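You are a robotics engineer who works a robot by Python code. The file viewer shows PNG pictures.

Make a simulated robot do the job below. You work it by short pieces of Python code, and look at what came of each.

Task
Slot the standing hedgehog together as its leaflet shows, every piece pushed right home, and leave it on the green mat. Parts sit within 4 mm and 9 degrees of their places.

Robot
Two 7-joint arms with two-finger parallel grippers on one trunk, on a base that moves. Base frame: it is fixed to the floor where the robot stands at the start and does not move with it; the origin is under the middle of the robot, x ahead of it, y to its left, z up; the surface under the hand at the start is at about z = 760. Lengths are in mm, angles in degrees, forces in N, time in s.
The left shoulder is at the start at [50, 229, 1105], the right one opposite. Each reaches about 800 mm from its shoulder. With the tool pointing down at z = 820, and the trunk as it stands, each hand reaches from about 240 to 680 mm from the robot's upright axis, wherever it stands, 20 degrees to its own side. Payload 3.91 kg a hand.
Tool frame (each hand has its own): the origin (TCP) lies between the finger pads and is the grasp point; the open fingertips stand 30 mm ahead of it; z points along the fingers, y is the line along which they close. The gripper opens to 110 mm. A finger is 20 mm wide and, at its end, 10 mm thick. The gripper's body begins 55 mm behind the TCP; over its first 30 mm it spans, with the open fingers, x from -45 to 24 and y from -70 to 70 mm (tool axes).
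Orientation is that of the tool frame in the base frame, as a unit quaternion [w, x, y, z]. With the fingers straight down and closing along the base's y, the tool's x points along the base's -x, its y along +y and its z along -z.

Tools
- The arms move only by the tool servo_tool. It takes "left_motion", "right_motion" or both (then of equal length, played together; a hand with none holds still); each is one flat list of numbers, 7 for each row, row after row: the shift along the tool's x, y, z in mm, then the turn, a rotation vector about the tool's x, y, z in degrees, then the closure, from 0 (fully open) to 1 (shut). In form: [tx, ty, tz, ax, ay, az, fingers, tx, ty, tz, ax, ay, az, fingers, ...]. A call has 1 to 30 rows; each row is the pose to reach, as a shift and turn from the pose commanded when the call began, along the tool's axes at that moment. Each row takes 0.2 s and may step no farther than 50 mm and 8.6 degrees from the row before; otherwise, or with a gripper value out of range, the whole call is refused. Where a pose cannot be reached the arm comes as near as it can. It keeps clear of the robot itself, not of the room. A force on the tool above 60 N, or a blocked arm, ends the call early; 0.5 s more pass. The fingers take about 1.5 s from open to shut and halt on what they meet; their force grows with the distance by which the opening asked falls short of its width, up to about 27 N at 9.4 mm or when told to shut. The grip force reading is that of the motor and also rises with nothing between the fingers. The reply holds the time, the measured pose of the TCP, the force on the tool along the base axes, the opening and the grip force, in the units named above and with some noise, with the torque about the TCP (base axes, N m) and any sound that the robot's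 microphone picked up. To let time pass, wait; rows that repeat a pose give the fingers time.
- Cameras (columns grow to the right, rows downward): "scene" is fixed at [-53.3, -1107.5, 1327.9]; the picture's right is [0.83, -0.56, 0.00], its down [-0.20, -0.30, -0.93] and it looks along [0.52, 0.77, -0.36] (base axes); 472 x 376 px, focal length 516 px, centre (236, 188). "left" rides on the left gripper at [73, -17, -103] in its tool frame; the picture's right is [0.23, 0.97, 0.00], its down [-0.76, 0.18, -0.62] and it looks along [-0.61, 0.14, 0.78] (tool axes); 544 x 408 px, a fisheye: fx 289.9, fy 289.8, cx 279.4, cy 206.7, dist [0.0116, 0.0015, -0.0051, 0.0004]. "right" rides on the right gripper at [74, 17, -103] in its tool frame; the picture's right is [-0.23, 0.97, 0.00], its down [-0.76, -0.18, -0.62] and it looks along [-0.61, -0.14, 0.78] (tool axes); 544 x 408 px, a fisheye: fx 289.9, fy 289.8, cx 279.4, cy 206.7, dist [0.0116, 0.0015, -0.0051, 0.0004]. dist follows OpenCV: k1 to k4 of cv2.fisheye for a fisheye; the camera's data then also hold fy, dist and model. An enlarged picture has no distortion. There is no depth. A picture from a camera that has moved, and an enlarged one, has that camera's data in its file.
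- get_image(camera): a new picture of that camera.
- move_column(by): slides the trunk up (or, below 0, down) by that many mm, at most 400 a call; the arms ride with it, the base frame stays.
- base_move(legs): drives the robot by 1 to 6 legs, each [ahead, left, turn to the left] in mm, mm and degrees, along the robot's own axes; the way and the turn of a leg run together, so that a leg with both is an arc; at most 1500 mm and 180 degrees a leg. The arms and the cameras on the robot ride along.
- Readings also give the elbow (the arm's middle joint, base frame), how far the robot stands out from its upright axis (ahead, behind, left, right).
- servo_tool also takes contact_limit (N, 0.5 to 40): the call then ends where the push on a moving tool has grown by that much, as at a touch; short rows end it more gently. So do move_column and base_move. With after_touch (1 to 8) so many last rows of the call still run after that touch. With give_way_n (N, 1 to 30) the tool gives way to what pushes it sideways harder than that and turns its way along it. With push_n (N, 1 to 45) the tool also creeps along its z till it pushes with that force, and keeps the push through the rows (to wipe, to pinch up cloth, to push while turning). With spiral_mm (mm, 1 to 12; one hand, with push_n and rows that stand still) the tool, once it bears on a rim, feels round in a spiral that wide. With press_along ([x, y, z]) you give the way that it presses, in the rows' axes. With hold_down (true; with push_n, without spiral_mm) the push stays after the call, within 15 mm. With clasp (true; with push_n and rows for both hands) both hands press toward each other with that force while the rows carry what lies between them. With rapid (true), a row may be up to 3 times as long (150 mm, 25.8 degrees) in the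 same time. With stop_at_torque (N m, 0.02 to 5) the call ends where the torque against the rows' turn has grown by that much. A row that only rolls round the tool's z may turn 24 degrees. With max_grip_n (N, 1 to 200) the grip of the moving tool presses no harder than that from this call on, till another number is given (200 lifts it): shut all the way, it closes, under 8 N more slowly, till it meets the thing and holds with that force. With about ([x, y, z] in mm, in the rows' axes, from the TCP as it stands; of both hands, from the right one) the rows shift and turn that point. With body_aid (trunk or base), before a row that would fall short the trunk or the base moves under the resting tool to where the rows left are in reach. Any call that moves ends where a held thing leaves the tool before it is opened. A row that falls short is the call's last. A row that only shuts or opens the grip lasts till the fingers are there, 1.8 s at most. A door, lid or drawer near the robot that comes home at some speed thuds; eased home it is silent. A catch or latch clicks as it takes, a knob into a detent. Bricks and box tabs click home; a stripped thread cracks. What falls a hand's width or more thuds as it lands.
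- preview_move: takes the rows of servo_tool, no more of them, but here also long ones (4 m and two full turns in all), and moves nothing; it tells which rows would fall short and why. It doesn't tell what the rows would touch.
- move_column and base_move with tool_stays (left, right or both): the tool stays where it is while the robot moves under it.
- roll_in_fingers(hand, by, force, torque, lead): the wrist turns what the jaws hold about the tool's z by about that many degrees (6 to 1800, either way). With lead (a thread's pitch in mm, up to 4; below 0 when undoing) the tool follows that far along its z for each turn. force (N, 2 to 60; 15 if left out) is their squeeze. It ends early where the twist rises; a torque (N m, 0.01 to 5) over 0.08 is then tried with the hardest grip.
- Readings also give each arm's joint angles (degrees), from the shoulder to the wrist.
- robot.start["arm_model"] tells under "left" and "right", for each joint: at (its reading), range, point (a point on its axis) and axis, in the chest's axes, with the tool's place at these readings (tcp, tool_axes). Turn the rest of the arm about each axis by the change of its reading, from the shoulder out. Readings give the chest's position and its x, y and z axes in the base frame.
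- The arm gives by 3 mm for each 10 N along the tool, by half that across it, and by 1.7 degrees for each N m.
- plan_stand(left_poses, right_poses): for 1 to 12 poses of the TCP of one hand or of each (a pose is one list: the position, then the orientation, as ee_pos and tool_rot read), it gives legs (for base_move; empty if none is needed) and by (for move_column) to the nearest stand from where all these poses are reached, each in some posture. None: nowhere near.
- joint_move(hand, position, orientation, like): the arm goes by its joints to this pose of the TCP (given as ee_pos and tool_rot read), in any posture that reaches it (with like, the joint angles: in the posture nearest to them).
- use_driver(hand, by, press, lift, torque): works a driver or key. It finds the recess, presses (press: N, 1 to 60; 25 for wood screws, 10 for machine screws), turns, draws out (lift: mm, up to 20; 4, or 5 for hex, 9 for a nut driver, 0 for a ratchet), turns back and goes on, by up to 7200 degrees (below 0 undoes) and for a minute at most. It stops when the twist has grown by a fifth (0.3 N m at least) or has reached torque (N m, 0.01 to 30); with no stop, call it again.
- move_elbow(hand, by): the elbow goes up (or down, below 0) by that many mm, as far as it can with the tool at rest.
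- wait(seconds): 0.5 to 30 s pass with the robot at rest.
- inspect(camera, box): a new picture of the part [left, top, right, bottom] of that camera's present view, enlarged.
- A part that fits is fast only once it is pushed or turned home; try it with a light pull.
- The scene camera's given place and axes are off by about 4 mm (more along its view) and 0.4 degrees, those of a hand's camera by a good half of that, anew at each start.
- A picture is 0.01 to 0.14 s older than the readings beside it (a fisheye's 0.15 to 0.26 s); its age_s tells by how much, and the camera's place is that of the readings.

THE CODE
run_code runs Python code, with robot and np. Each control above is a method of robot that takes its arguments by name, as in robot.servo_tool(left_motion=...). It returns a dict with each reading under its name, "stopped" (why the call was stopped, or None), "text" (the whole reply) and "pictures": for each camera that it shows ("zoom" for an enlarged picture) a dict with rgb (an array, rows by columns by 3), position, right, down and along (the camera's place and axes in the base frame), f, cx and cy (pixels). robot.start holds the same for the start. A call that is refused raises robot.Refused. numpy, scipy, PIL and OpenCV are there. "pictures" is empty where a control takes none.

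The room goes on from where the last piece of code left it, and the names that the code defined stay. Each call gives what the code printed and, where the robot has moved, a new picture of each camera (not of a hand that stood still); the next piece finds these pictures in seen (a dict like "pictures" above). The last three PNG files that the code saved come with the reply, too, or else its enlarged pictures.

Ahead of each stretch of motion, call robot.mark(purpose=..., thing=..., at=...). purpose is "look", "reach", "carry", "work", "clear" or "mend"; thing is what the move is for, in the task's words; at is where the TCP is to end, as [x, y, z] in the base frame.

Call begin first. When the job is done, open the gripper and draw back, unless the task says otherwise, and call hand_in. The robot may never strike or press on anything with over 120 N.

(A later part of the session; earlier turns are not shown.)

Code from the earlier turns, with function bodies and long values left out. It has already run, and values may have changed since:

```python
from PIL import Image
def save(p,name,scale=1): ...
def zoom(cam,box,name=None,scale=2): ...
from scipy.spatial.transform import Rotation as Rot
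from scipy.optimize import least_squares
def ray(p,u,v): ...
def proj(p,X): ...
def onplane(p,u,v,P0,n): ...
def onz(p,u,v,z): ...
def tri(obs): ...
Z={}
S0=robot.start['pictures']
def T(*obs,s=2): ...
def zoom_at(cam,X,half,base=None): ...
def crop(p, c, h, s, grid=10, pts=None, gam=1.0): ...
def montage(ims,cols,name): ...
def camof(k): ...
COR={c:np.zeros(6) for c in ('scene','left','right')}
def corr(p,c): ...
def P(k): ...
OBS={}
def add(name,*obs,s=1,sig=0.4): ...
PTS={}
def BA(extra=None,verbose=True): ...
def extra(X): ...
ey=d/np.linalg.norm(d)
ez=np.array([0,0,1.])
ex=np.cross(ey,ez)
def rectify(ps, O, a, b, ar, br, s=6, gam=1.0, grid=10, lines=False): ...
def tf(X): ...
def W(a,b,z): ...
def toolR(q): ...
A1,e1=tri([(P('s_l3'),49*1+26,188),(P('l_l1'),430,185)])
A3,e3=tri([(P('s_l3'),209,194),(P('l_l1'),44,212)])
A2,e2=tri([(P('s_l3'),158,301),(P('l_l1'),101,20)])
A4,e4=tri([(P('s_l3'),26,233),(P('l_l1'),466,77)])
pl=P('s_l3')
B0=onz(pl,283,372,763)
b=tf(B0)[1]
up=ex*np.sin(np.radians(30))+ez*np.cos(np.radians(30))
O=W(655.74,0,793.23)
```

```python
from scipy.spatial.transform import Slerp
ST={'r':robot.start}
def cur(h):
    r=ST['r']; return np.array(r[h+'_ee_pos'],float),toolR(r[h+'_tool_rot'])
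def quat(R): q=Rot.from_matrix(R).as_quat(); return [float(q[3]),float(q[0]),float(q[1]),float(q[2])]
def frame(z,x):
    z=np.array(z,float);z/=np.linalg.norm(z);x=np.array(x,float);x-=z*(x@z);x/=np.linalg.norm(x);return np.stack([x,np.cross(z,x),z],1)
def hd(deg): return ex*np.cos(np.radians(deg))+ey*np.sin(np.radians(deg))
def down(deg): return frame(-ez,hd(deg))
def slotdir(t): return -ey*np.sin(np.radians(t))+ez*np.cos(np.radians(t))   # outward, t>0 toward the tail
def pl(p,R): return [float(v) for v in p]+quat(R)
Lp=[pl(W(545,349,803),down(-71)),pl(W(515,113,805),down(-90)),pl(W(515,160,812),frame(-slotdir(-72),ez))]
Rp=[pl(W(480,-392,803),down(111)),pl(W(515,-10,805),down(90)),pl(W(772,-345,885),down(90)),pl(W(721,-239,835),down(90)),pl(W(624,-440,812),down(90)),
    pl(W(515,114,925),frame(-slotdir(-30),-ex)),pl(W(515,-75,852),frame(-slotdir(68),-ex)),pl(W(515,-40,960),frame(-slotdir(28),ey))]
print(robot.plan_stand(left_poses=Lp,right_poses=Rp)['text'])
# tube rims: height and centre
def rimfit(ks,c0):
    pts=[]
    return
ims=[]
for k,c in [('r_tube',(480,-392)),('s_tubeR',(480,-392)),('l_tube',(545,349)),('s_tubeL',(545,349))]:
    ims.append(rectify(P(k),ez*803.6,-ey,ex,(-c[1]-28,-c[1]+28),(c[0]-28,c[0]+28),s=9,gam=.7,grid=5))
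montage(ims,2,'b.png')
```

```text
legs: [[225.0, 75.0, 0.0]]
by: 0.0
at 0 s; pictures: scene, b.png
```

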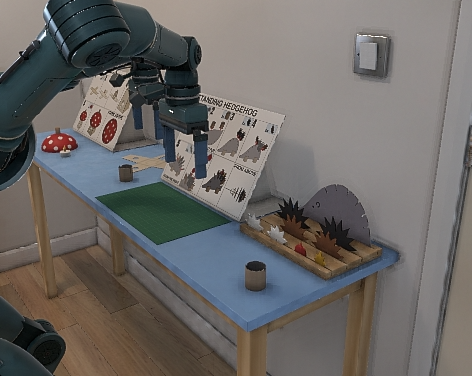

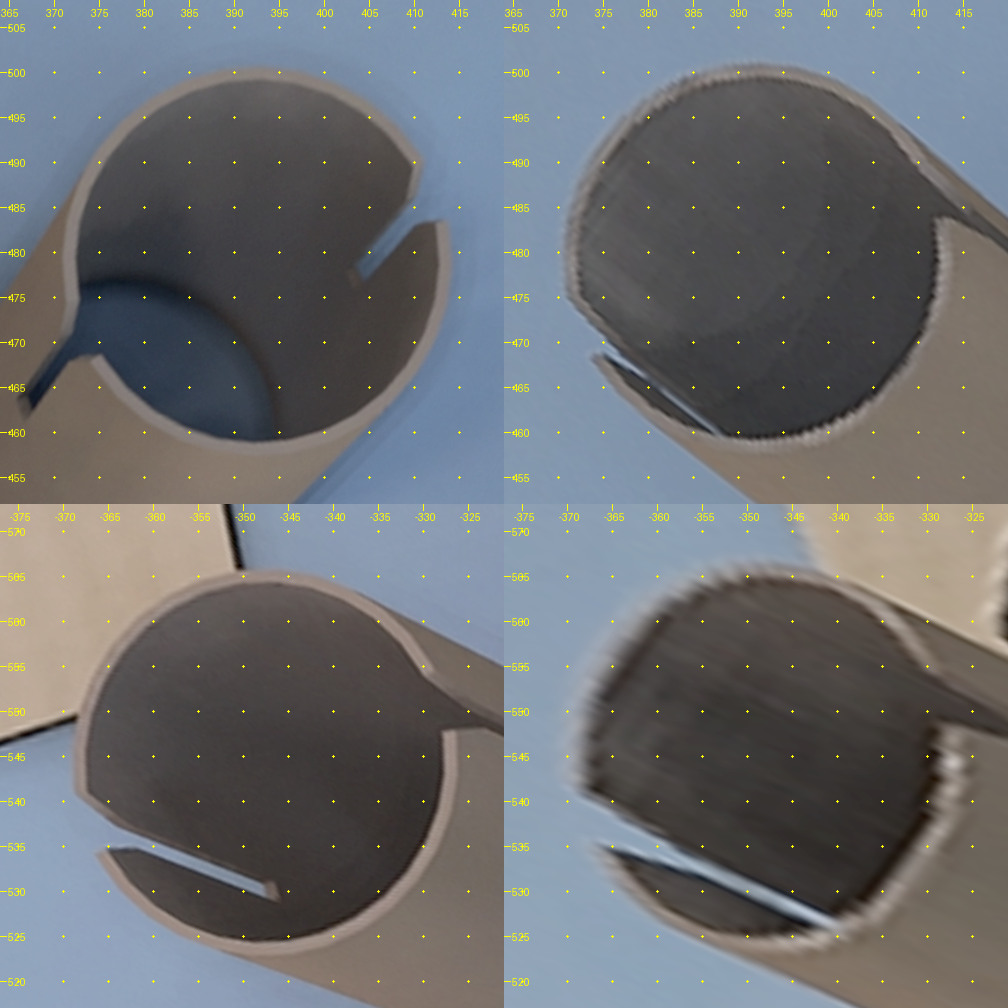

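```python
AM=robot.start['arm_model']
def fk(h,q,chest=np.zeros(3),full=False):
    m=AM[h];R=np.eye(3);t=np.zeros(3);pts=[]
    for i in range(7):
        p=np.array(m['point'][i]);a=np.array(m['axis'][i]);a=a/np.linalg.norm(a)
        pts.append(R@p+t+chest)
        Ri=Rot.from_rotvec(a*np.radians(q[i]-m['at'][i])).as_matrix()
        t=R@(p-Ri@p)+t;R=R@Ri
    Rt=R@np.array(m['tool_axes']).T
    return (R@np.array(m['tcp'])+t+chest,Rt,pts) if full else (R@np.array(m['tcp'])+t+chest,Rt)
def ik(h,p,R,chest,q0=None,w=.02):
    m=AM[h];rg=np.array(m['range']);q0=np.array(m['at'] if q0 is None else q0,float)
    def f(q):
        a,b=fk(h,q,chest);return np.r_[a-p,np.degrees(Rot.from_matrix(R.T@b).as_rotvec())*3,w*(q-q0)]
    s=least_squares(f,np.clip(q0,rg[:,0]+3,rg[:,1]-3),bounds=(rg[:,0]+2,rg[:,1]-2))
    return s.x,np.linalg.norm(s.fun[:6])
for base in [(180,0),(195,20)]:
    ch=np.array([base[0],base[1],1104.]);print(base)
    for h,L in (('left',Lp),('right',Rp)):
        q=None
        for x in L:
            q,e=ik(h,np.array(x[:3]),toolR(x[3:]),ch,q);print(h,np.round(x[:3]),np.round(q),round(e,1),'elbow',np.round(fk(h,q,ch,True)[2][3]))
```

```text
(180, 0)
left [530. 372. 803.] [  68.   82.  -88.  118. -102.   74.  -31.] 0.0 elbow [ 291.  533. 1080.]
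left [510. 135. 805.] [  70.   44.  -91.  126. -111.   86.   -5.] 0.0 elbow [ 453.  429. 1021.]
left [508. 182. 812.] [-10.  44.  -6. 110. -68.  71. -82.] 0.0 elbow [210. 442. 879.]
right [ 496. -371.  803.] [ -42.  102.   14.  124. -100.   61.  -71.] 0.0 elbow [ 289. -532. 1140.]
right [515.  12. 805.] [-64. 145.  47. 131. -94.  34.  -2.] 124.6 elbow [ 472. -395. 1207.]
right [ 786. -312.  885.] [-64. 145.  36.  72. -55.  56. -74.] 35.5 elbow [ 471. -397. 1204.]
right [ 731. -208.  835.] [-64. 145.  39.  92. -67.  45. -52.] 49.8 elbow [ 472. -397. 1204.]
right [ 642. -413.  812.] [-62. 126.  28.  89. -70.  53. -73.] 0.0 elbow [ 405. -476. 1175.]
right [510. 136. 925.] [-64. 145.  73. 131. -80.  54. -91.] 230.8 elbow [ 471. -391. 1215.]
right [518. -53. 852.] [ -64.  145.   22.  123. -120.  -30.  -78.] 25.7 elbow [ 470. -401. 1200.]
right [516. -18. 960.] [-64. 145.  67. 125. -71.  45. -11.] 0.4 elbow [ 471. -392. 1213.]
(195, 20)
left [530. 372. 803.] [  67.   82.  -89.  122. -104.   74.  -26.] 0.0 elbow [ 305.  553. 1079.]
left [510. 135. 805.] [  69.   40.  -91.  127. -112.   88.   -0.] 0.0 elbow [ 478.  433. 1014.]
left [508. 182. 812.] [-13.  41.  -5. 114. -72.  70. -80.] 0.0 elbow [213. 451. 871.]
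right [ 496. -371.  803.] [-26. 110.  -9. 125. -95.  50. -74.] 0.0 elbow [ 309. -501. 1189.]
right [515.  12. 805.] [-64. 145.  46. 133. -95.  36.  -0.] 109.7 elbow [ 487. -375. 1207.]
right [ 786. -312.  885.] [-64. 145.  34.  70. -53.  58. -77.] 22.7 elbow [ 486. -378. 1203.]
right [ 731. -208.  835.] [-64. 145.  37.  92. -66.  48. -53.] 34.4 elbow [ 486. -377. 1204.]
right [ 642. -413.  812.] [-60. 122.  26.  90. -71.  53. -75.] 0.0 elbow [ 403. -467. 1175.]
right [510. 136. 925.] [-64. 145.  73. 132. -79.  56. -90.] 216.0 elbow [ 486. -371. 1215.]
right [518. -53. 852.] [ -64.  130.   34.  133.  -29.    6. -170.] 58.8 elbow [ 441. -438. 1181.]
right [516. -18. 960.] [-53. 145.  56. 130. -63.  37. -17.] 0.1 elbow [ 461. -373. 1255.]
at 0 s; pictures: none, as the robot has not moved
```

```python
for base in [(180,0),(190,20)]:
    ch=np.array([base[0],base[1],1104.]);print(base)
    for q0 in ([45,40,-50,120,-80,70,-70],):
        for x in [pl(W(479.3,-392.5,920),down(111))]+Rp:
            q,e=ik('right',np.array(x[:3]),toolR(x[3:]),ch,q0);print(np.round(x[:3]),np.round(q),round(e,1),'elbow',np.round(fk('right',q,ch,True)[2][3]))
```

```text
(180, 0)
[ 496. -372.  920.] [ 48.  91. -47. 128. -89.  90. -76.] 0.0 elbow [ 246. -539. 1108.]
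[ 496. -371.  803.] [  36.   86.  -58.  124. -105.   74.  -74.] 0.0 elbow [ 261. -537. 1080.]
[515.  12. 805.] [  55.   13.  -76.  109. -122.  104.   -5.] 0.0 elbow [ 484. -280.  932.]
[ 786. -312.  885.] [  78.   33.  -68.   53. -107.   95.  -75.] 0.0 elbow [ 495. -383. 1053.]
[ 731. -208.  835.] [  68.   33.  -68.   75. -110.   94.  -54.] 0.0 elbow [ 485. -380. 1010.]
[ 642. -413.  812.] [  52.   64.  -57.   89. -106.   88.  -72.] 0.0 elbow [ 355. -500. 1019.]
[510. 136. 925.] [ 91. -21. -92.  74. -88. 113. -87.] 21.3 elbow [ 512.  -99. 1107.]
[518. -53. 852.] [  17.   45.  -39.  119.  -80.   54. -150.] 0.0 elbow [ 313. -439.  890.]
[516. -18. 960.] [ 64.  31. -57. 125. -96.  90.  -6.] 0.0 elbow [ 482. -373.  992.]
(190, 20)
[ 496. -372.  920.] [ 48.  96. -49. 128. -87.  87. -80.] 0.0 elbow [ 234. -519. 1127.]
[ 496. -371.  803.] [  36.   90.  -59.  124. -103.   70.  -78.] 0.0 elbow [ 257. -519. 1098.]
[515.  12. 805.] [  53.   17.  -75.  113. -122.  105.   -5.] 0.0 elbow [ 485. -279.  927.]
[ 786. -312.  885.] [  76.   37.  -67.   56. -107.   96.  -76.] 0.0 elbow [ 494. -379. 1050.]
[ 731. -208.  835.] [  67.   36.  -67.   79. -110.   95.  -55.] 0.0 elbow [ 483. -377. 1008.]
[ 642. -413.  812.] [  50.   67.  -56.   89. -105.   87.  -74.] 0.0 elbow [ 352. -488. 1025.]
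[510. 136. 925.] [ 93. -21. -95.  76. -84. 113. -85.] 8.0 elbow [ 522.  -79. 1117.]
[518. -53. 852.] [  13.   48.  -35.  120.  -77.   55. -153.] 0.0 elbow [ 304. -431.  896.]
[516. -18. 960.] [ 63.  35. -56. 129. -94.  89.  -6.] 0.0 elbow [ 480. -373.  993.]
at 0 s; pictures: none, as the robot has not moved
```

```python
ch0=np.array([0,0,1104.])
pR=W(479.3,-392.5,905);RR=down(111.1)
q,e=ik('right',pR,RR,ch0,[60,45,-60,100,-90,90,-70]);print(np.round(q),e);qR=q
q0=np.array(robot.start['right_joint angles'])
for s in np.linspace(0,1,9):
    p,R,pts=fk('right',q0+(q-q0)*s,ch0,True);print(np.round(p),np.round(R[:,2],2),np.round(pts[3]))
ch=np.array([195,50,1104.])
Rp2=[pl(W(515,-35,805),down(90)),pl(W(772,-345,885),down(90)),pl(W(721,-239,835),down(90)),pl(W(624,-440,812),down(90)),
    pl(W(515,89,925),frame(-slotdir(-30),-ex)),pl(W(515,110,960),frame(-slotdir(-30),-ex)),pl(W(515,-100,852),frame(-slotdir(68),-ex)),pl(W(515,-65,960),frame(-slotdir(28),ey))]
for x in Rp2:
    q,e=ik('right',np.array(x[:3]),toolR(x[3:]),ch,[60,35,-60,110,-80,80,-70]);print(np.round(x[:3]),np.round(q),round(e,1),'elbow',np.round(fk('right',q,ch,True)[2][3]))
for x in [pl(W(515,88,805),down(-90)),pl(W(515,135,808),frame(-slotdir(-70),ez)),pl(W(515,200,860),frame(-slotdir(-70),ez))]:
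    q,e=ik('left',np.array(x[:3]),toolR(x[3:]),ch,[40,35,-50,110,-80,80,-50]);print(np.round(x[:3]),np.round(q),round(e,1),'elbow',np.round(fk('left',q,ch,True)[2][3]))
```

```text
[  69.   58.  -62.   88. -101.  100.  -88.] 0.004364150168638766
[ 399. -267. 1030.] [-0.  0. -1.] [ 170. -450. 1286.]
[ 404. -355. 1048.] [ 0.09 -0.01 -1.  ] [ 118. -484. 1267.]
[ 393. -426. 1043.] [ 0.13  0.01 -0.99] [  80. -511. 1231.]
[ 383. -472. 1017.] [ 0.14  0.05 -0.99] [  59. -529. 1183.]
[ 382. -490.  978.] [ 0.13  0.11 -0.99] [  60. -538. 1133.]
[ 397. -482.  938.] [ 0.1   0.15 -0.98] [  81. -538. 1088.]
[ 424. -453.  909.] [ 0.05  0.17 -0.99] [ 120. -528. 1056.]
[ 459. -414.  897.] [ 0.01  0.12 -0.99] [ 169. -509. 1042.]
[ 496. -372.  905.] [ 0.  0. -1.] [ 220. -483. 1049.]
[516. -13. 805.] [  55.   28.  -77.  121. -119.  101.   -6.] 0.0 elbow [ 480. -307.  946.]
[ 786. -312.  885.] [  79.   40.  -73.   56. -103.   93.  -79.] 0.0 elbow [ 490. -365. 1061.]
[ 731. -208.  835.] [  69.   41.  -72.   80. -106.   91.  -56.] 0.0 elbow [ 477. -369. 1024.]
[ 642. -413.  812.] [  57.   71.  -65.   86. -100.   82.  -78.] 0.0 elbow [ 349. -466. 1045.]
[511. 111. 925.] [ 94. -13. -96.  88. -81. 113. -81.] 0.0 elbow [ 542.  -91. 1123.]
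[510. 132. 960.] [101. -17. -95.  83. -75. 113. -83.] 0.0 elbow [ 531.  -71. 1156.]
[519. -78. 852.] [   3.   51.  -21.  119.  -71.   63. -160.] 0.0 elbow [ 273. -415.  904.]
[517. -43. 960.] [ 65.  49. -57. 133. -86.  83. -13.] 0.0 elbow [ 444. -403. 1023.]
[511. 110. 805.] [  48.   26.  -70.  121. -123.  107.   -4.] 0.0 elbow [464. 397. 917.]
[509. 157. 808.] [ -2.  49. -27. 118. -73.  52. -75.] 0.0 elbow [256. 509. 895.]
[506. 222. 860.] [-13.  44.   1. 121. -72.  73. -71.] 0.0 elbow [216. 493. 881.]
at 0 s; pictures: none, as the robot has not moved
```

```python
GR={'left':0.0,'right':0.0}
def cl(mm): return float(np.clip(1-mm/110.,0,1))
def rep(r,hs=('left','right')):
    if 'left_ee_pos' in r: ST['r']=r
    print('t',r.get('time_s'),'stopped:',r.get('stopped'))
    for h in hs:
        p,R=cur(h)
        print(' ',h,'tf',tf(p),'z',np.round([R[:,2]@ex,R[:,2]@ey,R[2,2]],3).tolist(),'F',tf(np.array(r[h+'_contact_force'])),'Tq',r[h+'_torque'],'open',r[h+'_opening'],'gf',r[h+'_gripper_force'],'q',np.round(r[h+'_joint angles']))
    for l in r['text'].split('\n'):
        if ':' not in l or any(w in l for w in ('sound','heard','short','click','thud','note')): print('   >',l)
    return r
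def path(h,wps,v=42.,w=7.8,n=None,ease=True,smooth=0):
    # wps: list of (p,R,grip) ; returns list of (p,R,g) rows
    p0,R0=cur(h);K=[(p0,R0,GR[h])]
    for p,R,g in wps: K.append((np.array(K[-1][0] if p is None else p,float),K[-1][1] if R is None else R,K[-1][2] if g is None else g))
    c=[0.]
    for a,b in zip(K[:-1],K[1:]):
        c.append(c[-1]+max(np.linalg.norm(b[0]-a[0])/v,np.degrees(Rot.from_matrix(a[1].T@b[1]).magnitude())/w,abs(b[2]-a[2])/.14,1e-3))
    c=np.array(c);N=n or int(np.ceil(c[-1]+(1.6 if ease else 0)))
    wt=np.ones(N)
    if ease and N>=4: wt[0]=.5;wt[-1]=.3;wt[-2]=.7
    s=np.cumsum(wt)/wt.sum()*c[-1];s[-1]=c[-1]
    sl=Slerp(c,Rot.from_matrix([k[1] for k in K]))
    Pp=np.stack([np.interp(s,c,[k[0][i] for k in K]) for i in range(3)],1);G=np.interp(s,c,[k[2] for k in K])
    for _ in range(smooth):
        Q=np.vstack([p0,Pp]);Pp[:-1]=.25*Q[:-2]+.5*Q[1:-1]+.25*Q[2:]
    return [(Pp[i],sl(s[i]).as_matrix(),G[i]) for i in range(N)]
def rows(h,L):
    p0,R0=cur(h);o=[]
    for p,R,g in L: o+=list(R0.T@(p-p0))+list(np.degrees(Rot.from_matrix(R0.T@R).as_rotvec()))+[g]
    return [round(float(x),3) for x in o]
def play(left=None,right=None,preview=False,**kw):
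    D={h:L for h,L in (('left',left),('right',right)) if L}
    N=max(len(L) for L in D.values())
    D={h:L+[L[-1]]*(N-len(L)) for h,L in D.items()}
    if preview:
        print(robot.preview_move(**{h+'_motion':rows(h,L[:30]) for h,L in D.items()})['text']);return
    for i in range(0,N,30):
        r=robot.servo_tool(**{h+'_motion':rows(h,L[i:i+30]) for h,L in D.items()},**kw)
        for h,L in D.items(): GR[h]=L[min(i+29,N-1)][2]
        rep(r,list(D))
        if r['stopped']: break
    return r
def mark(purpose,thing,at): robot.mark(purpose=purpose,thing=thing,at=[round(float(x),1) for x in at])
mark('reach','right leg tube',W(479.3,-392.5,803))
r=rep(robot.joint_move(hand='right',position=[float(x) for x in pR],orientation=quat(RR),like=[float(x) for x in qR]))
print(r['text'])
pL=W(544.3,347.6,905);RL=down(-70.7)
L=path('left',[(pL,RL,cl(72))]);print(len(L))
play(left=L,preview=True)
```

```text
t 3.7 stopped: None
  left tf [ 478.32   39.19 1018.5 ] z [-0.0, -0.002, -1.0] F [ 0.99 -0.34  0.2 ] Tq [0.01, -0.05, -0.01] open 110.3 gf 0.0 q [  92.   20.  -73.   87.  -90.  107. -113.]
  right tf [ 479.75 -393.37  905.7 ] z [0.0, -0.003, -1.0] F [ 0.28 -0.41 -0.7 ] Tq [0.01, -0.02, -0.03] open 110.1 gf 0.0 q [  68.   58.  -61.   88. -102.  100.  -88.]
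time_s: 3.7
left_ee_pos: [476.2, 59.7, 1018.5]
left_tool_rot: [0.0, 0.0, 1.0, -0.001]
left_contact_force: [1.0, -0.3, 0.2]
left_torque: [0.01, -0.05, -0.01]
left_opening: 110.3
left_gripper_force: 0.0
left_joint angles: [91.5, 19.8, -73.2, 86.8, -89.5, 107.3, -112.7]
left_elbow: [347.9, 315.4, 1120.0]
right_ee_pos: [496.2, -372.4, 905.7]
right_tool_rot: [0.001, 0.549, 0.836, -0.001]
right_contact_force: [0.3, -0.4, -0.7]
right_torque: [0.01, -0.02, -0.03]
right_opening: 110.1
right_gripper_force: 0.0
right_joint angles: [68.1, 58.0, -60.7, 87.6, -102.0, 99.8, -87.7]
right_elbow: [218.8, -484.0, 1050.8]
trunk travel left (down, up): [-325.0, 178.0]
robot x, y, heading: [0.8, 0.1, 0.1]
stands out: [564.0, 295.0, 384.0, 550.0]
chest position: [-0.4, -0.3, 1106.1]
chest axes: [[1.0, 0.0, 0.0001], [0.0, 1.0, 0.0], [-0.0001, 0.0, 1.0]]
16
every row is in reach
at 4 s; pictures: scene, right
```

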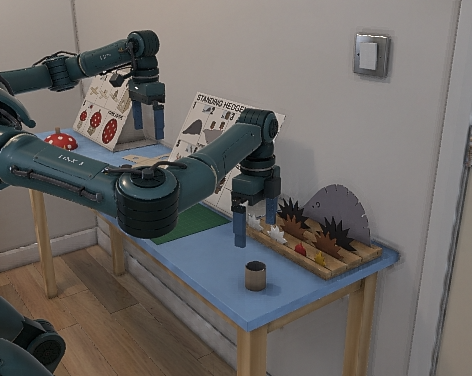

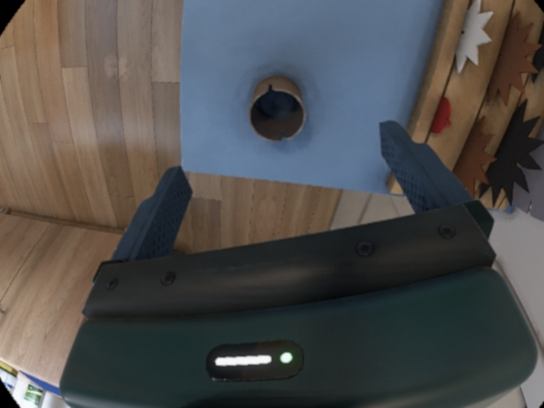

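```python
def snap(cam): return robot.get_image(camera=cam)['pictures'][cam]
def zat(key,X,half):
    cam=camof(key);Z[key]=zoom_at(cam,X,half,corr(snap(cam),COR[cam]));return P(key)
zat('r_t1',W(479.3,-392.5,800),46)
Z['r_rack1']=zoom('right',[410,0,544,220])
Z['r_f1']=zoom('right',[340,100,440,200]);Z['r_f2']=zoom('right',[125,145,225,245])
mark('reach','left leg tube',W(544.3,347.6,803))
play(left=L)
zat('l_t1',W(544.3,347.6,800),46)
Z['s_lf']=zoom('scene',[170,90,250,154],'a.png')
ims=[]
for k,c in [('r_t1',(480,-392)),('l_t1',(545,349))]:
    ims.append(rectify(P(k),ez*803.7,-ey,ex,(-c[1]-28,-c[1]+28),(c[0]-28,c[0]+28),s=11,gam=.7,grid=5))
montage(ims,2,'b.png')
save(Z['r_rack1'],'c.png',2)
```

```text
t 7.6 stopped: None
  left tf [543.57 348.57 907.8 ] z [0.001, 0.002, -1.0] F [-0.37  0.62  0.3 ] Tq [-0.03, 0.01, 0.02] open 72.1 gf 0.0 q [ 86.  55. -86.  78. -92.  90. -45.]
at 8 s; pictures: scene, left, a.png, b.png, c.png
```

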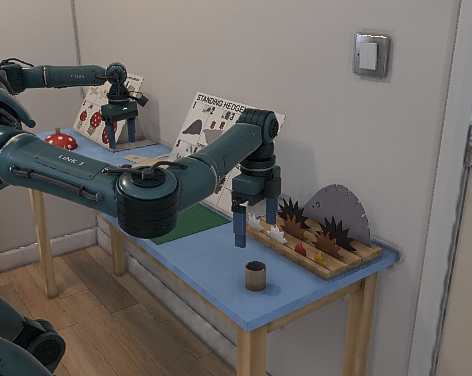

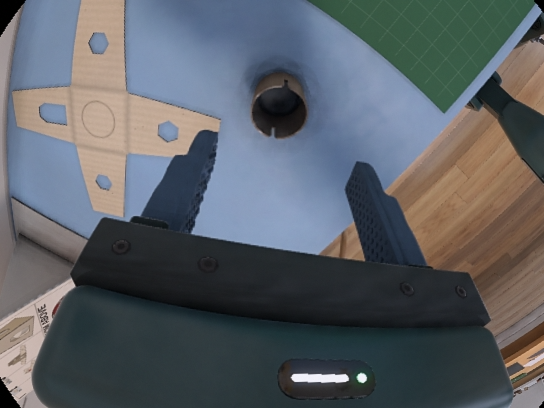

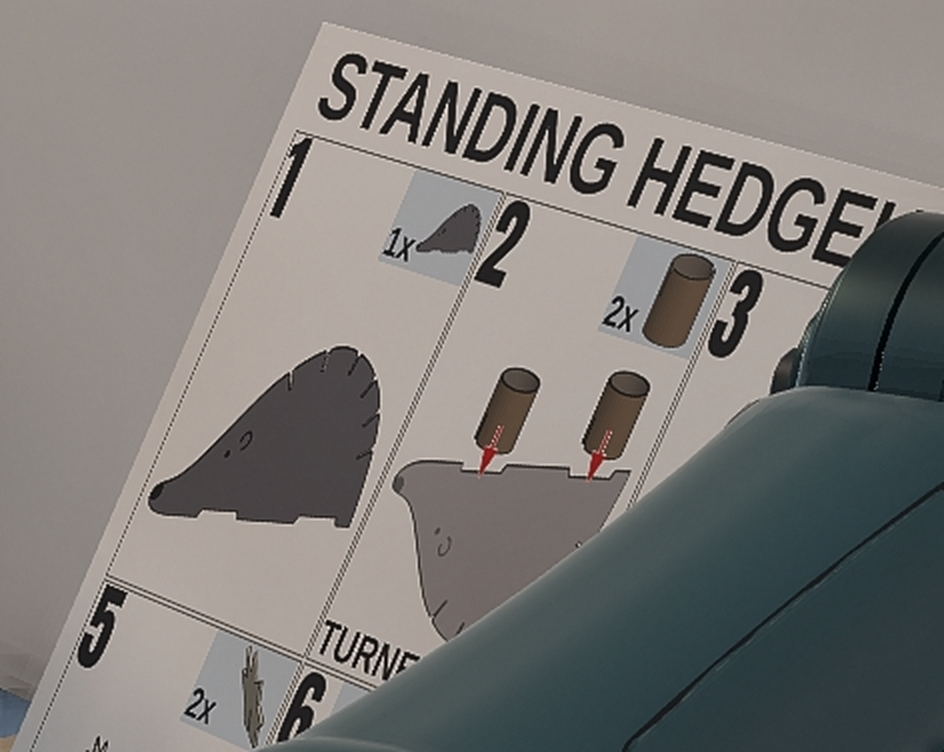

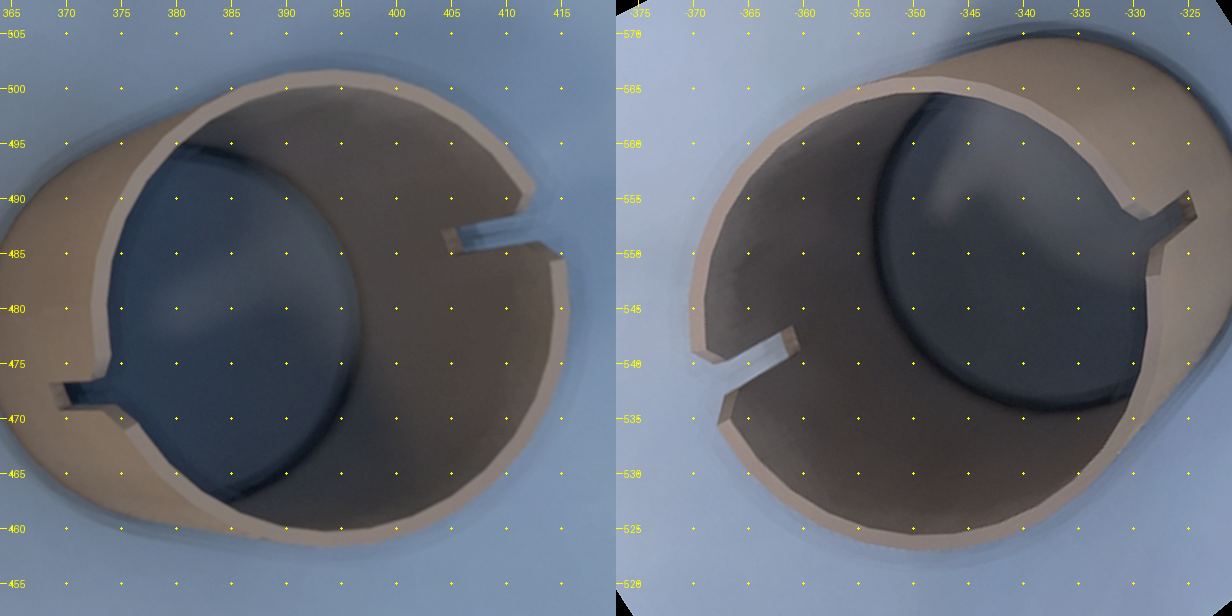

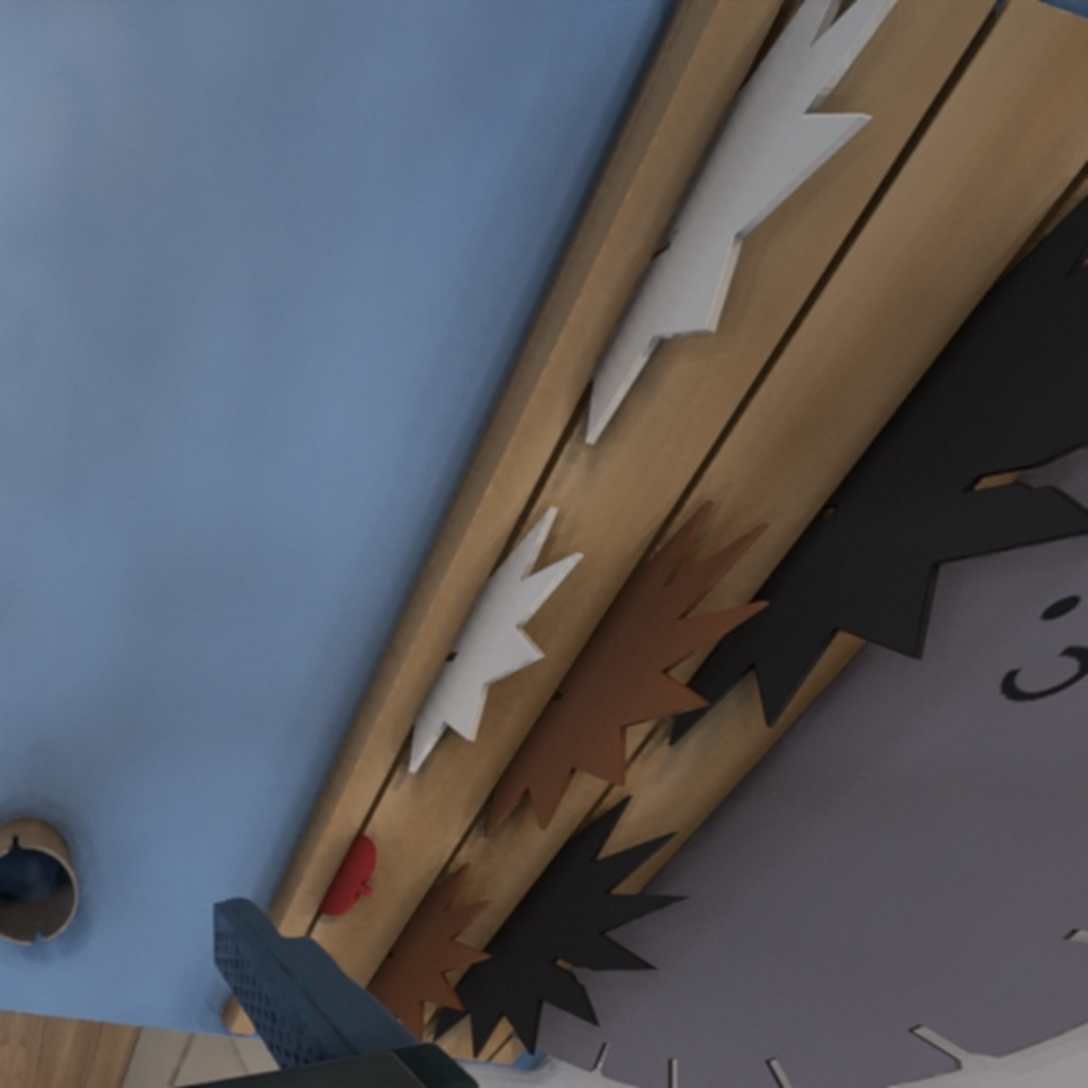

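```python
def addw(name,key,X,sig=.3):
    u,v=proj(P(key),X)[0];add(name,(key,u,v),sig=sig)
for n,k,a,b,z in [('tRc','r_t1',480.05,-393.95,803.7),('tRc','r_tube',479.3,-392.6,803.6),('tRc','s_tubeR',479.7,-392.3,803.6),
   ('tLc','l_t1',544.6,348.8,803.7),('tLc','l_tube',544.3,347.5,803.6),('tLc','s_tubeL',545,347.6,803.6)]: addw(n,k,W(a,b,z))
for n,u,v in [('w2c',541,656),('w1c',866,119),('w1d',713,330),('w1e',590,440),('br1c',708,704),('bl2slot',558,962),('b1',1066,936),('b2',916,1030),('b3',771,1061),('b4',673,1060)]:
    add(n,('r_rack1',u,v),s=2,sig=.8)
BA(extra)
for n in ['m0','m3','tRc','tLc','b1','b2','b3','b4','b5','b6','w1c','w2c','br1c','br2c','bl2slot','apple']: print(n,tf(PTS[n]))
```

```text
{'scene': array([-3.82,  0.35, -1.08,  0.26,  0.11,  0.33]), 'left': array([-2.27, -0.21, -1.79, -0.11,  0.03,  0.32]), 'right': array([-3.37, -1.97, -3.04, -0.19,  0.66,  0.25])}
rms 8.414083234752033
[('w1a', 's_r1', array([ 0.25, -0.97])), ('w1d', 's_r1', array([-0.5 , -1.08])), ('w1d', 'l_rack', array([0.28, 1.14])), ('w1e', 's_r1', array([-0.57, -0.94])), ('w1e', 'r_rack1', array([-0.4 ,  1.07])), ('w2c', 'r_rack1', array([-0.82,  0.82])), ('apple', 'r_rack', array([-0.97, -0.12])), ('br1c', 's_r1', array([-0.68, -1.09])), ('br1c', 'r_rack1', array([-1.56,  1.25])), ('bl2slot', 'r_rack1', array([-4.97,  0.12])), ('b1', 's_body', array([1.72, 2.2 ])), ('b1', 'l_rack', array([-1.18, -1.82])), ('b1', 'r_rack1', array([  5.53, -31.41])), ('b2', 's_body', array([1.05, 1.23])), ('b2', 'l_rack', array([-1.1 , -1.37])), ('b2', 'r_rack1', array([ 33.23, -25.1 ])), ('b3', 's_body', array([0.64, 1.23])), ('b3', 'l_rack', array([-1.03, -0.75])), ('b3', 'r_rack1', array([38.01, -9.33])), ('b4', 's_body', array([0.08, 1.16])), ('b4', 'l_rack', array([-0.27, -0.91])), ('b4', 'r_rack1',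 array([29.68,  0.34]))]
m0 [405.13 266.34 761.49]
m3 [ 403.07 -112.19  761.49]
tRc [ 477.2  -392.05  805.11]
tLc [545.86 348.47 805.32]
b1 [ 767.03 -308.3   864.86]
b2 [ 766.13 -337.52  880.9 ]
b3 [ 765.92 -371.13  879.48]
b4 [ 766.21 -397.02  862.71]
b5 [ 767.23 -413.41  841.75]
b6 [ 767.39 -422.91  817.85]
w1c [ 621.68 -207.39  818.78]
w2c [ 621.54 -291.84  818.72]
br1c [ 669.18 -296.86  832.09]
br2c [ 668.52 -407.15  831.16]
bl2slot [ 715.34 -387.22  811.81]
apple [ 620.85 -371.68  803.77]
at 8 s; pictures: none, as the robot has not moved
```

```python
for n in ['b1','b2','b3','b4']: OBS[n]=[o for o in OBS[n] if o[0]!='r_rack1']
for n,u,v in [('b2',1066,936),('b3',916,1030),('b4',771,1061),('b5',673,1060)]: add(n,('r_rack1',u,v),s=2,sig=1.0)
BA(extra)
for n in ['m0','m3','tRc','tLc','b1','b2','b3','b4','b5','b6','w1c','w2c','br1c','br2c','bl2slot','apple']: print(n,tf(PTS[n]))
```

```text
{'scene': array([ 1.06,  1.78, -6.16,  0.27, -0.03,  0.06]), 'left': array([-1.04, -0.36,  0.03, -0.04,  0.04, -0.08]), 'right': array([ 0.71, -0.2 , -2.27, -0.09,  0.04, -0.01])}
rms 0.3513645177499782
[('bl2slot', 'r_rack1', array([-1.14, -0.46]))]
m0 [404.23 266.15 758.75]
m3 [ 404.51 -112.9   758.75]
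tRc [ 479.4  -394.01  803.3 ]
tLc [544.64 348.88 802.81]
b1 [ 771.47 -305.25  865.16]
b2 [ 770.99 -335.59  880.29]
b3 [ 771.11 -369.4   879.05]
b4 [ 771.69 -396.22  862.36]
b5 [ 772.29 -413.52  840.5 ]
b6 [ 772.46 -423.16  816.46]
w1c [ 624.83 -207.92  816.03]
w2c [ 624.88 -292.78  816.36]
br1c [ 672.89 -297.77  829.62]
br2c [ 672.85 -407.79  829.72]
bl2slot [ 719.76 -387.96  809.99]
apple [ 624.54 -372.82  801.8 ]
at 8 s; pictures: none, as the robot has not moved
```

```python
tR=W(479.6,-394,803);tL=W(544.6,348.8,803)
mark('reach','leg tubes',tR)
play(left=path('left',[(tL,RL,cl(62))],n=6),right=path('right',[(tR+[0,0,40],RR,cl(75)),(tR,RR,cl(62))],n=6))
```

```text
t 9.3 stopped: None
  left tf [545.72 347.28 802.9 ] z [-0.004, 0.005, -1.0] F [ 0.31  0.29 -0.2 ] Tq [-0.02, 0.0, -0.01] open 62.4 gf 0.1 q [ 76.  52. -89.  73. -96.  78. -47.]
  right tf [ 478.48 -392.62  801.3 ] z [0.0, 0.0, -1.0] F [-0.02 -0.5   0.  ] Tq [0.0, 0.0, 0.01] open 61.6 gf 0.0 q [  58.   56.  -64.   83. -107.   87.  -90.]
at 9 s; pictures: scene, right, left
```

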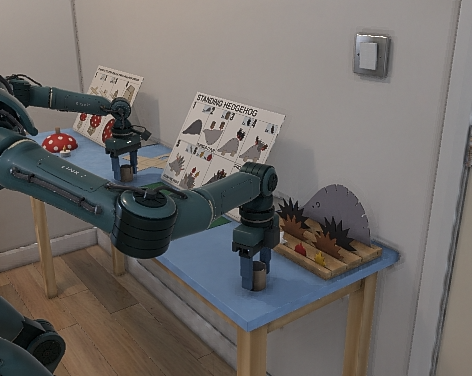

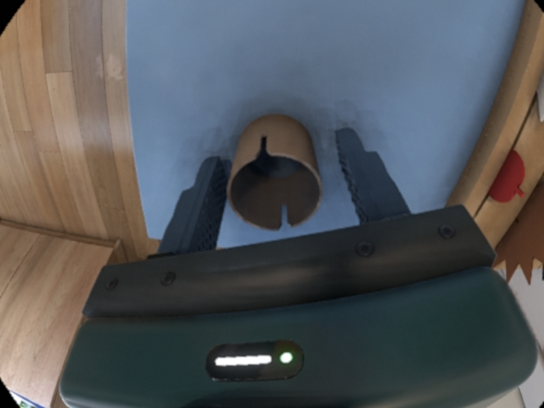

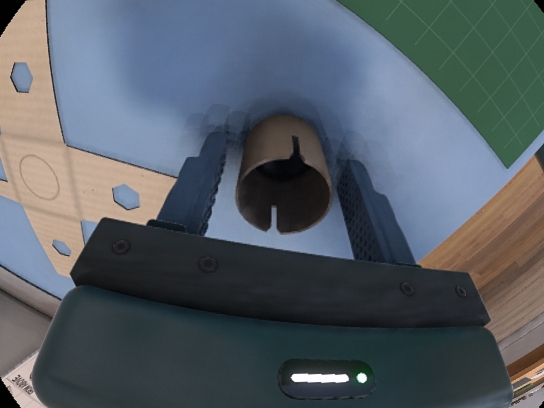

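```python
zat('r_t2',W(479.3,-394,800),66);zat('l_t2',W(544.3,348.6,800),66)
def hold(h,g,n=1): p,R=cur(h);return [(p,R,g)]*n
play(left=hold('left',1.),right=hold('right',1.),max_grip_n=10)
zat('r_t3',W(479.3,-394,800),66);zat('l_t3',W(544.3,348.6,800),66)
ims=[]
for k,c in [('r_t2',(480,-394)),('l_t2',(545,349)),('r_t3',(480,-394)),('l_t3',(545,349))]:
    ims.append(rectify(P(k),ez*803.2,-ey,ex,(-c[1]-30,-c[1]+30),(c[0]-30,c[0]+30),s=10,gam=.7,grid=5))
montage(ims,2,'b.png')
```

```text
t 11.4 stopped: None
  left tf [545.23 347.7  803.  ] z [-0.004, 0.005, -1.0] F [-0.81 -0.17  0.1 ] Tq [0.01, -0.03, -0.04] open 43.3 gf 7.7 q [ 76.  52. -89.  73. -96.  78. -47.]
  right tf [ 478.38 -392.71  801.2 ] z [0.0, 0.0, -1.0] F [ 0.59 -0.33  0.7 ] Tq [-0.01, 0.02, -0.03] open 43.2 gf 8.0 q [  58.   56.  -64.   84. -107.   87.  -90.]
at 11 s; pictures: scene, right, left, b.png
```

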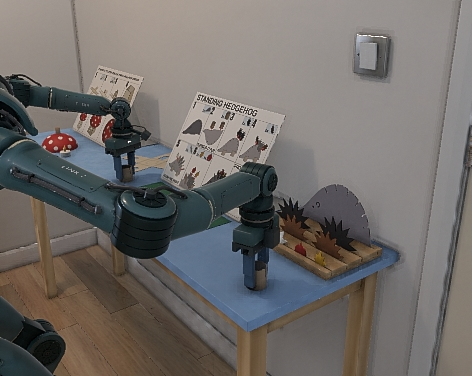

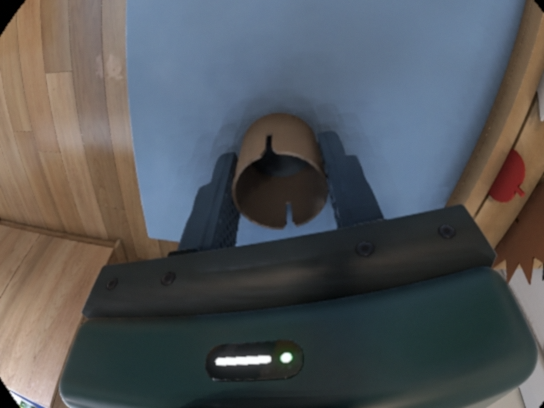

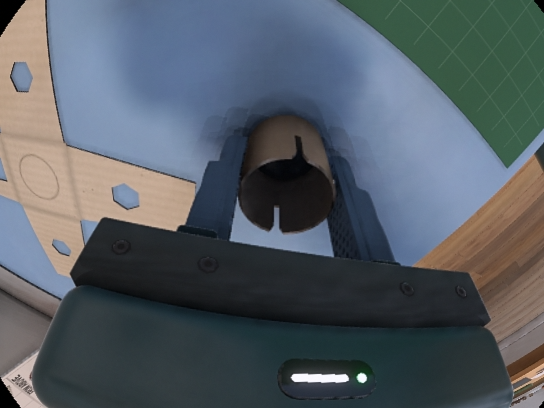

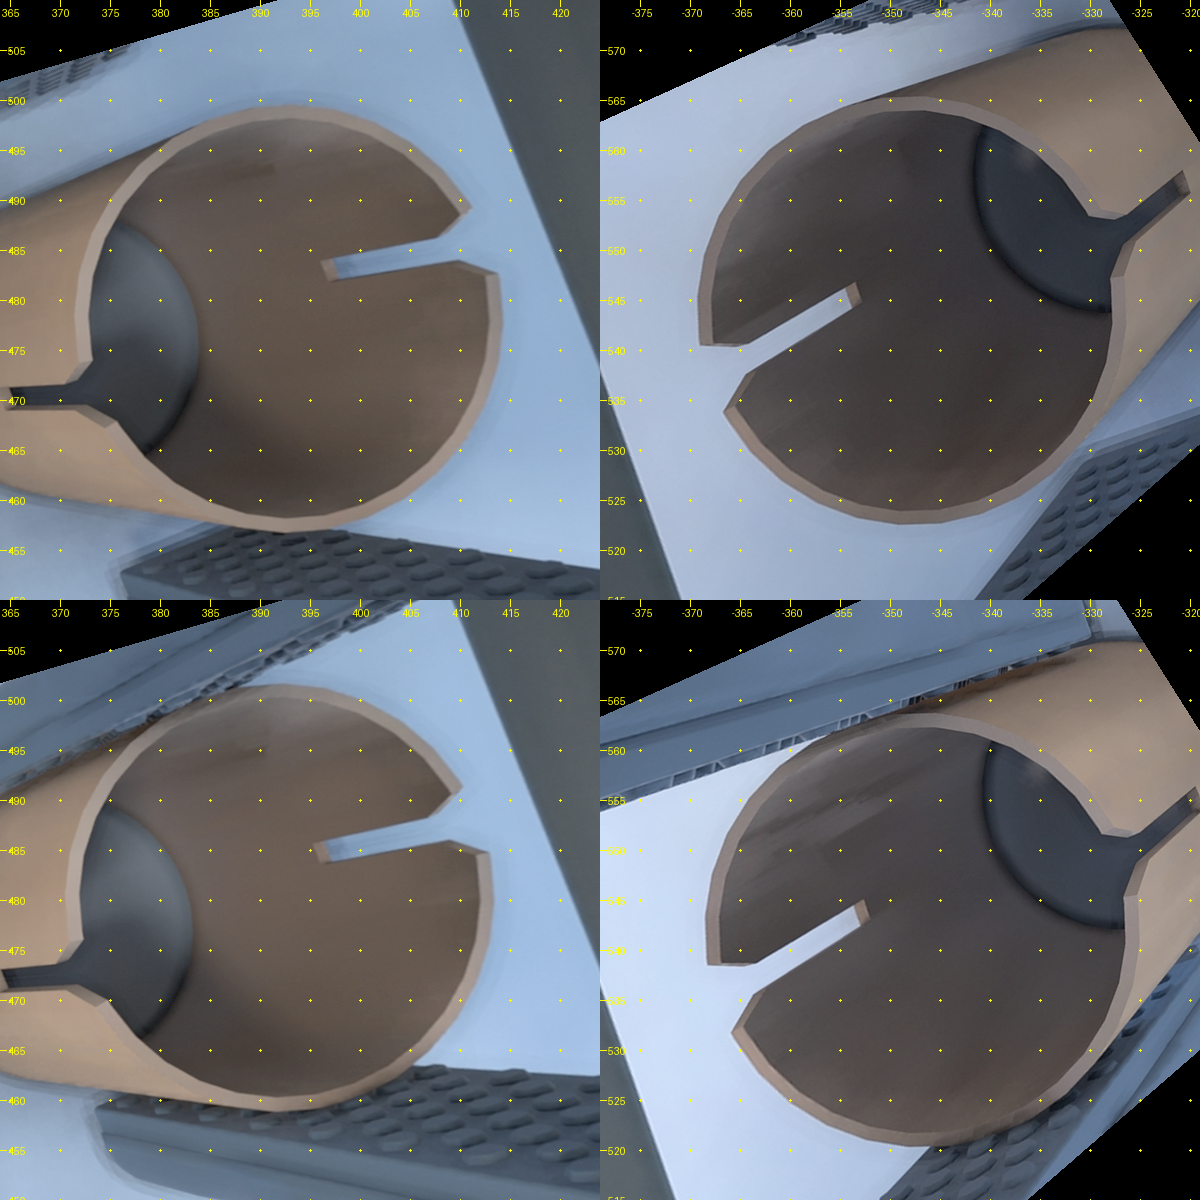

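```python
def camR(p): 
    R=np.stack([p['right'],p['down'],p['along']],1).astype(float);u,_,vt=np.linalg.svd(R);return u@vt
MOUNT={}
for h in ('left','right'):
    ts=[];Rs=[]
    for i in range(6):
        r=robot.get_image(camera=h);p=r['pictures'][h]
        rr=r if h+'_ee_pos' in r else ST['r']
        pt=np.array(rr[h+'_ee_pos']);Rt=toolR(rr[h+'_tool_rot'])
        ts.append(Rt.T@(p['position']-pt));Rs.append(Rt.T@camR(p))
    print(h,h+'_ee_pos' in r,np.array(ts));print(np.round(Rs[0],4).tolist())
    p=S0[h];rr=robot.start;pt=np.array(rr[h+'_ee_pos']);Rt=toolR(rr[h+'_tool_rot']);print(Rt.T@(p['position']-pt),np.round(Rt.T@camR(p),4).tolist())
    MOUNT[h]=(np.mean(ts+[Rt.T@(p['position']-pt)]*6,0),Rot.from_matrix(Rs+[Rt.T@camR(p)]*6).mean().as_matrix())
def tool_of(k):
    t,Rm=MOUNT[camof(k)];R=camR(Z[k])@Rm.T;return np.array(Z[k]['position'])-R@t,R
def PT(k):
    # picture with its camera given in the tool frame
    h=camof(k);t,Rm=MOUNT[h];q=dict(Z[k]);q['position']=t;q['right'],q['down'],q['along']=Rm.T
    return corr(q,COR[h])
X_,Y_,Z_=np.eye(3)
ims=[rectify(PT('r_f1'),Y_*55.05,X_,-Z_,(-25,25),(-40,45),s=8,gam=.6,grid=5),rectify(PT('r_f2'),-Y_*55.05,X_,-Z_,(-25,25),(-40,45),s=8,gam=.6,grid=5),
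     rectify(PT('l_l3'),-Y_*55.15,X_,-Z_,(-25,25),(-40,45),s=8,gam=.6,grid=5),rectify(PT('l_mat'),Y_*55.15,X_,-Z_,(-25,25),(-40,45),s=8,gam=.6,grid=5)]
montage(ims,4,'a.png')
```

```text
left False [[  74.1   -16.59 -102.48]
 [  74.1   -16.59 -102.48]
 [  74.1   -16.59 -102.48]
 [  74.1   -16.59 -102.48]
 [  74.1   -16.59 -102.48]
 [  74.1   -16.59 -102.48]]
[[0.2265, -0.7621, -0.6066], [0.974, 0.1767, 0.1417], [-0.0008, -0.6229, 0.7823]]
[  73.3   -17.91 -102.66] [[0.2294, -0.7612, -0.6066], [0.9733, 0.1785, 0.144], [-0.0013, -0.6235, 0.7819]]
right False [[  72.16   17.55 -103.7 ]
 [  72.16   17.55 -103.7 ]
 [  72.16   17.55 -103.7 ]
 [  72.16   17.55 -103.7 ]
 [  72.16   17.55 -103.7 ]
 [  72.16   17.55 -103.7 ]]
[[-0.2267, -0.7629, -0.6055], [0.974, -0.1782, -0.1401], [-0.001, -0.6215, 0.7834]]
[  71.69   17.5  -103.34] [[-0.2276, -0.7634, -0.6045], [0.9738, -0.1787, -0.1409], [-0.0005, -0.6207, 0.784]]
at 11 s; pictures: a.png
```

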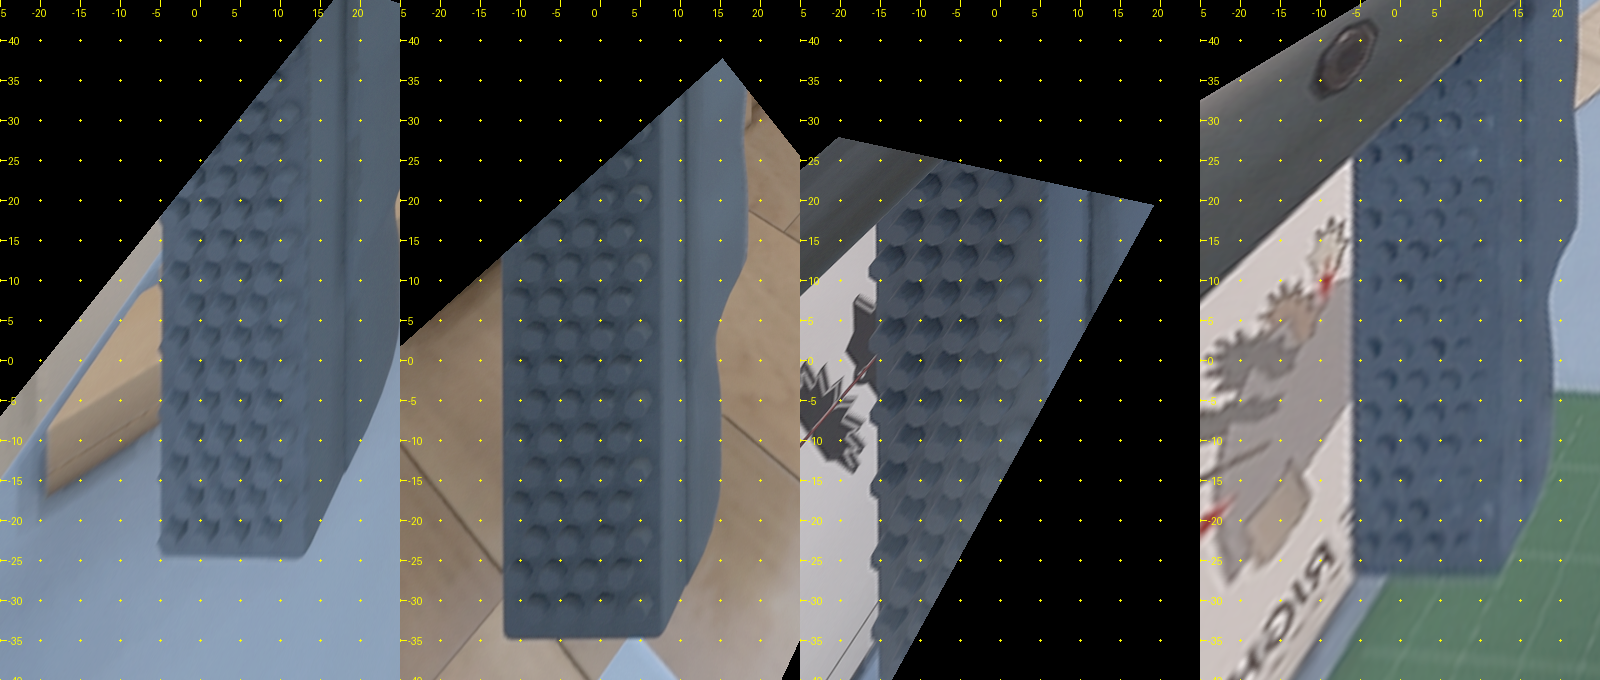

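```python
Z['r_g1']=zoom('right',[80,225,200,325]);Z['r_g2']=zoom('right',[345,195,465,295])
Z['l_g1']=zoom('left',[100,205,220,305]);Z['l_g2']=zoom('left',[375,240,495,340])
ims=[rectify(PT('l_mat'),-Y_*55.15,X_,-Z_,(-25,25),(-45,20),s=8,gam=.6,grid=5),rectify(PT('l_mat'),Y_*55.15,X_,-Z_,(-25,25),(-45,20),s=8,gam=.6,grid=5),
rectify(PT('r_f1'),Y_*55.05,X_,-Z_,(-25,25),(-45,20),s=8,gam=.6,grid=5),rectify(PT('r_f2'),-Y_*55.05,X_,-Z_,(-25,25),(-45,20),s=8,gam=.6,grid=5)]
montage(ims,4,'a.png')
montage([rectify([PT(c+'_g1'),PT(c+'_g2')],X_*22,Y_,-Z_,(-65,65),(45,85),s=12,gam=.5,grid=5) for c in 'rl'],1,'b.png')
```

```text
at 11 s; pictures: a.png, b.png
```

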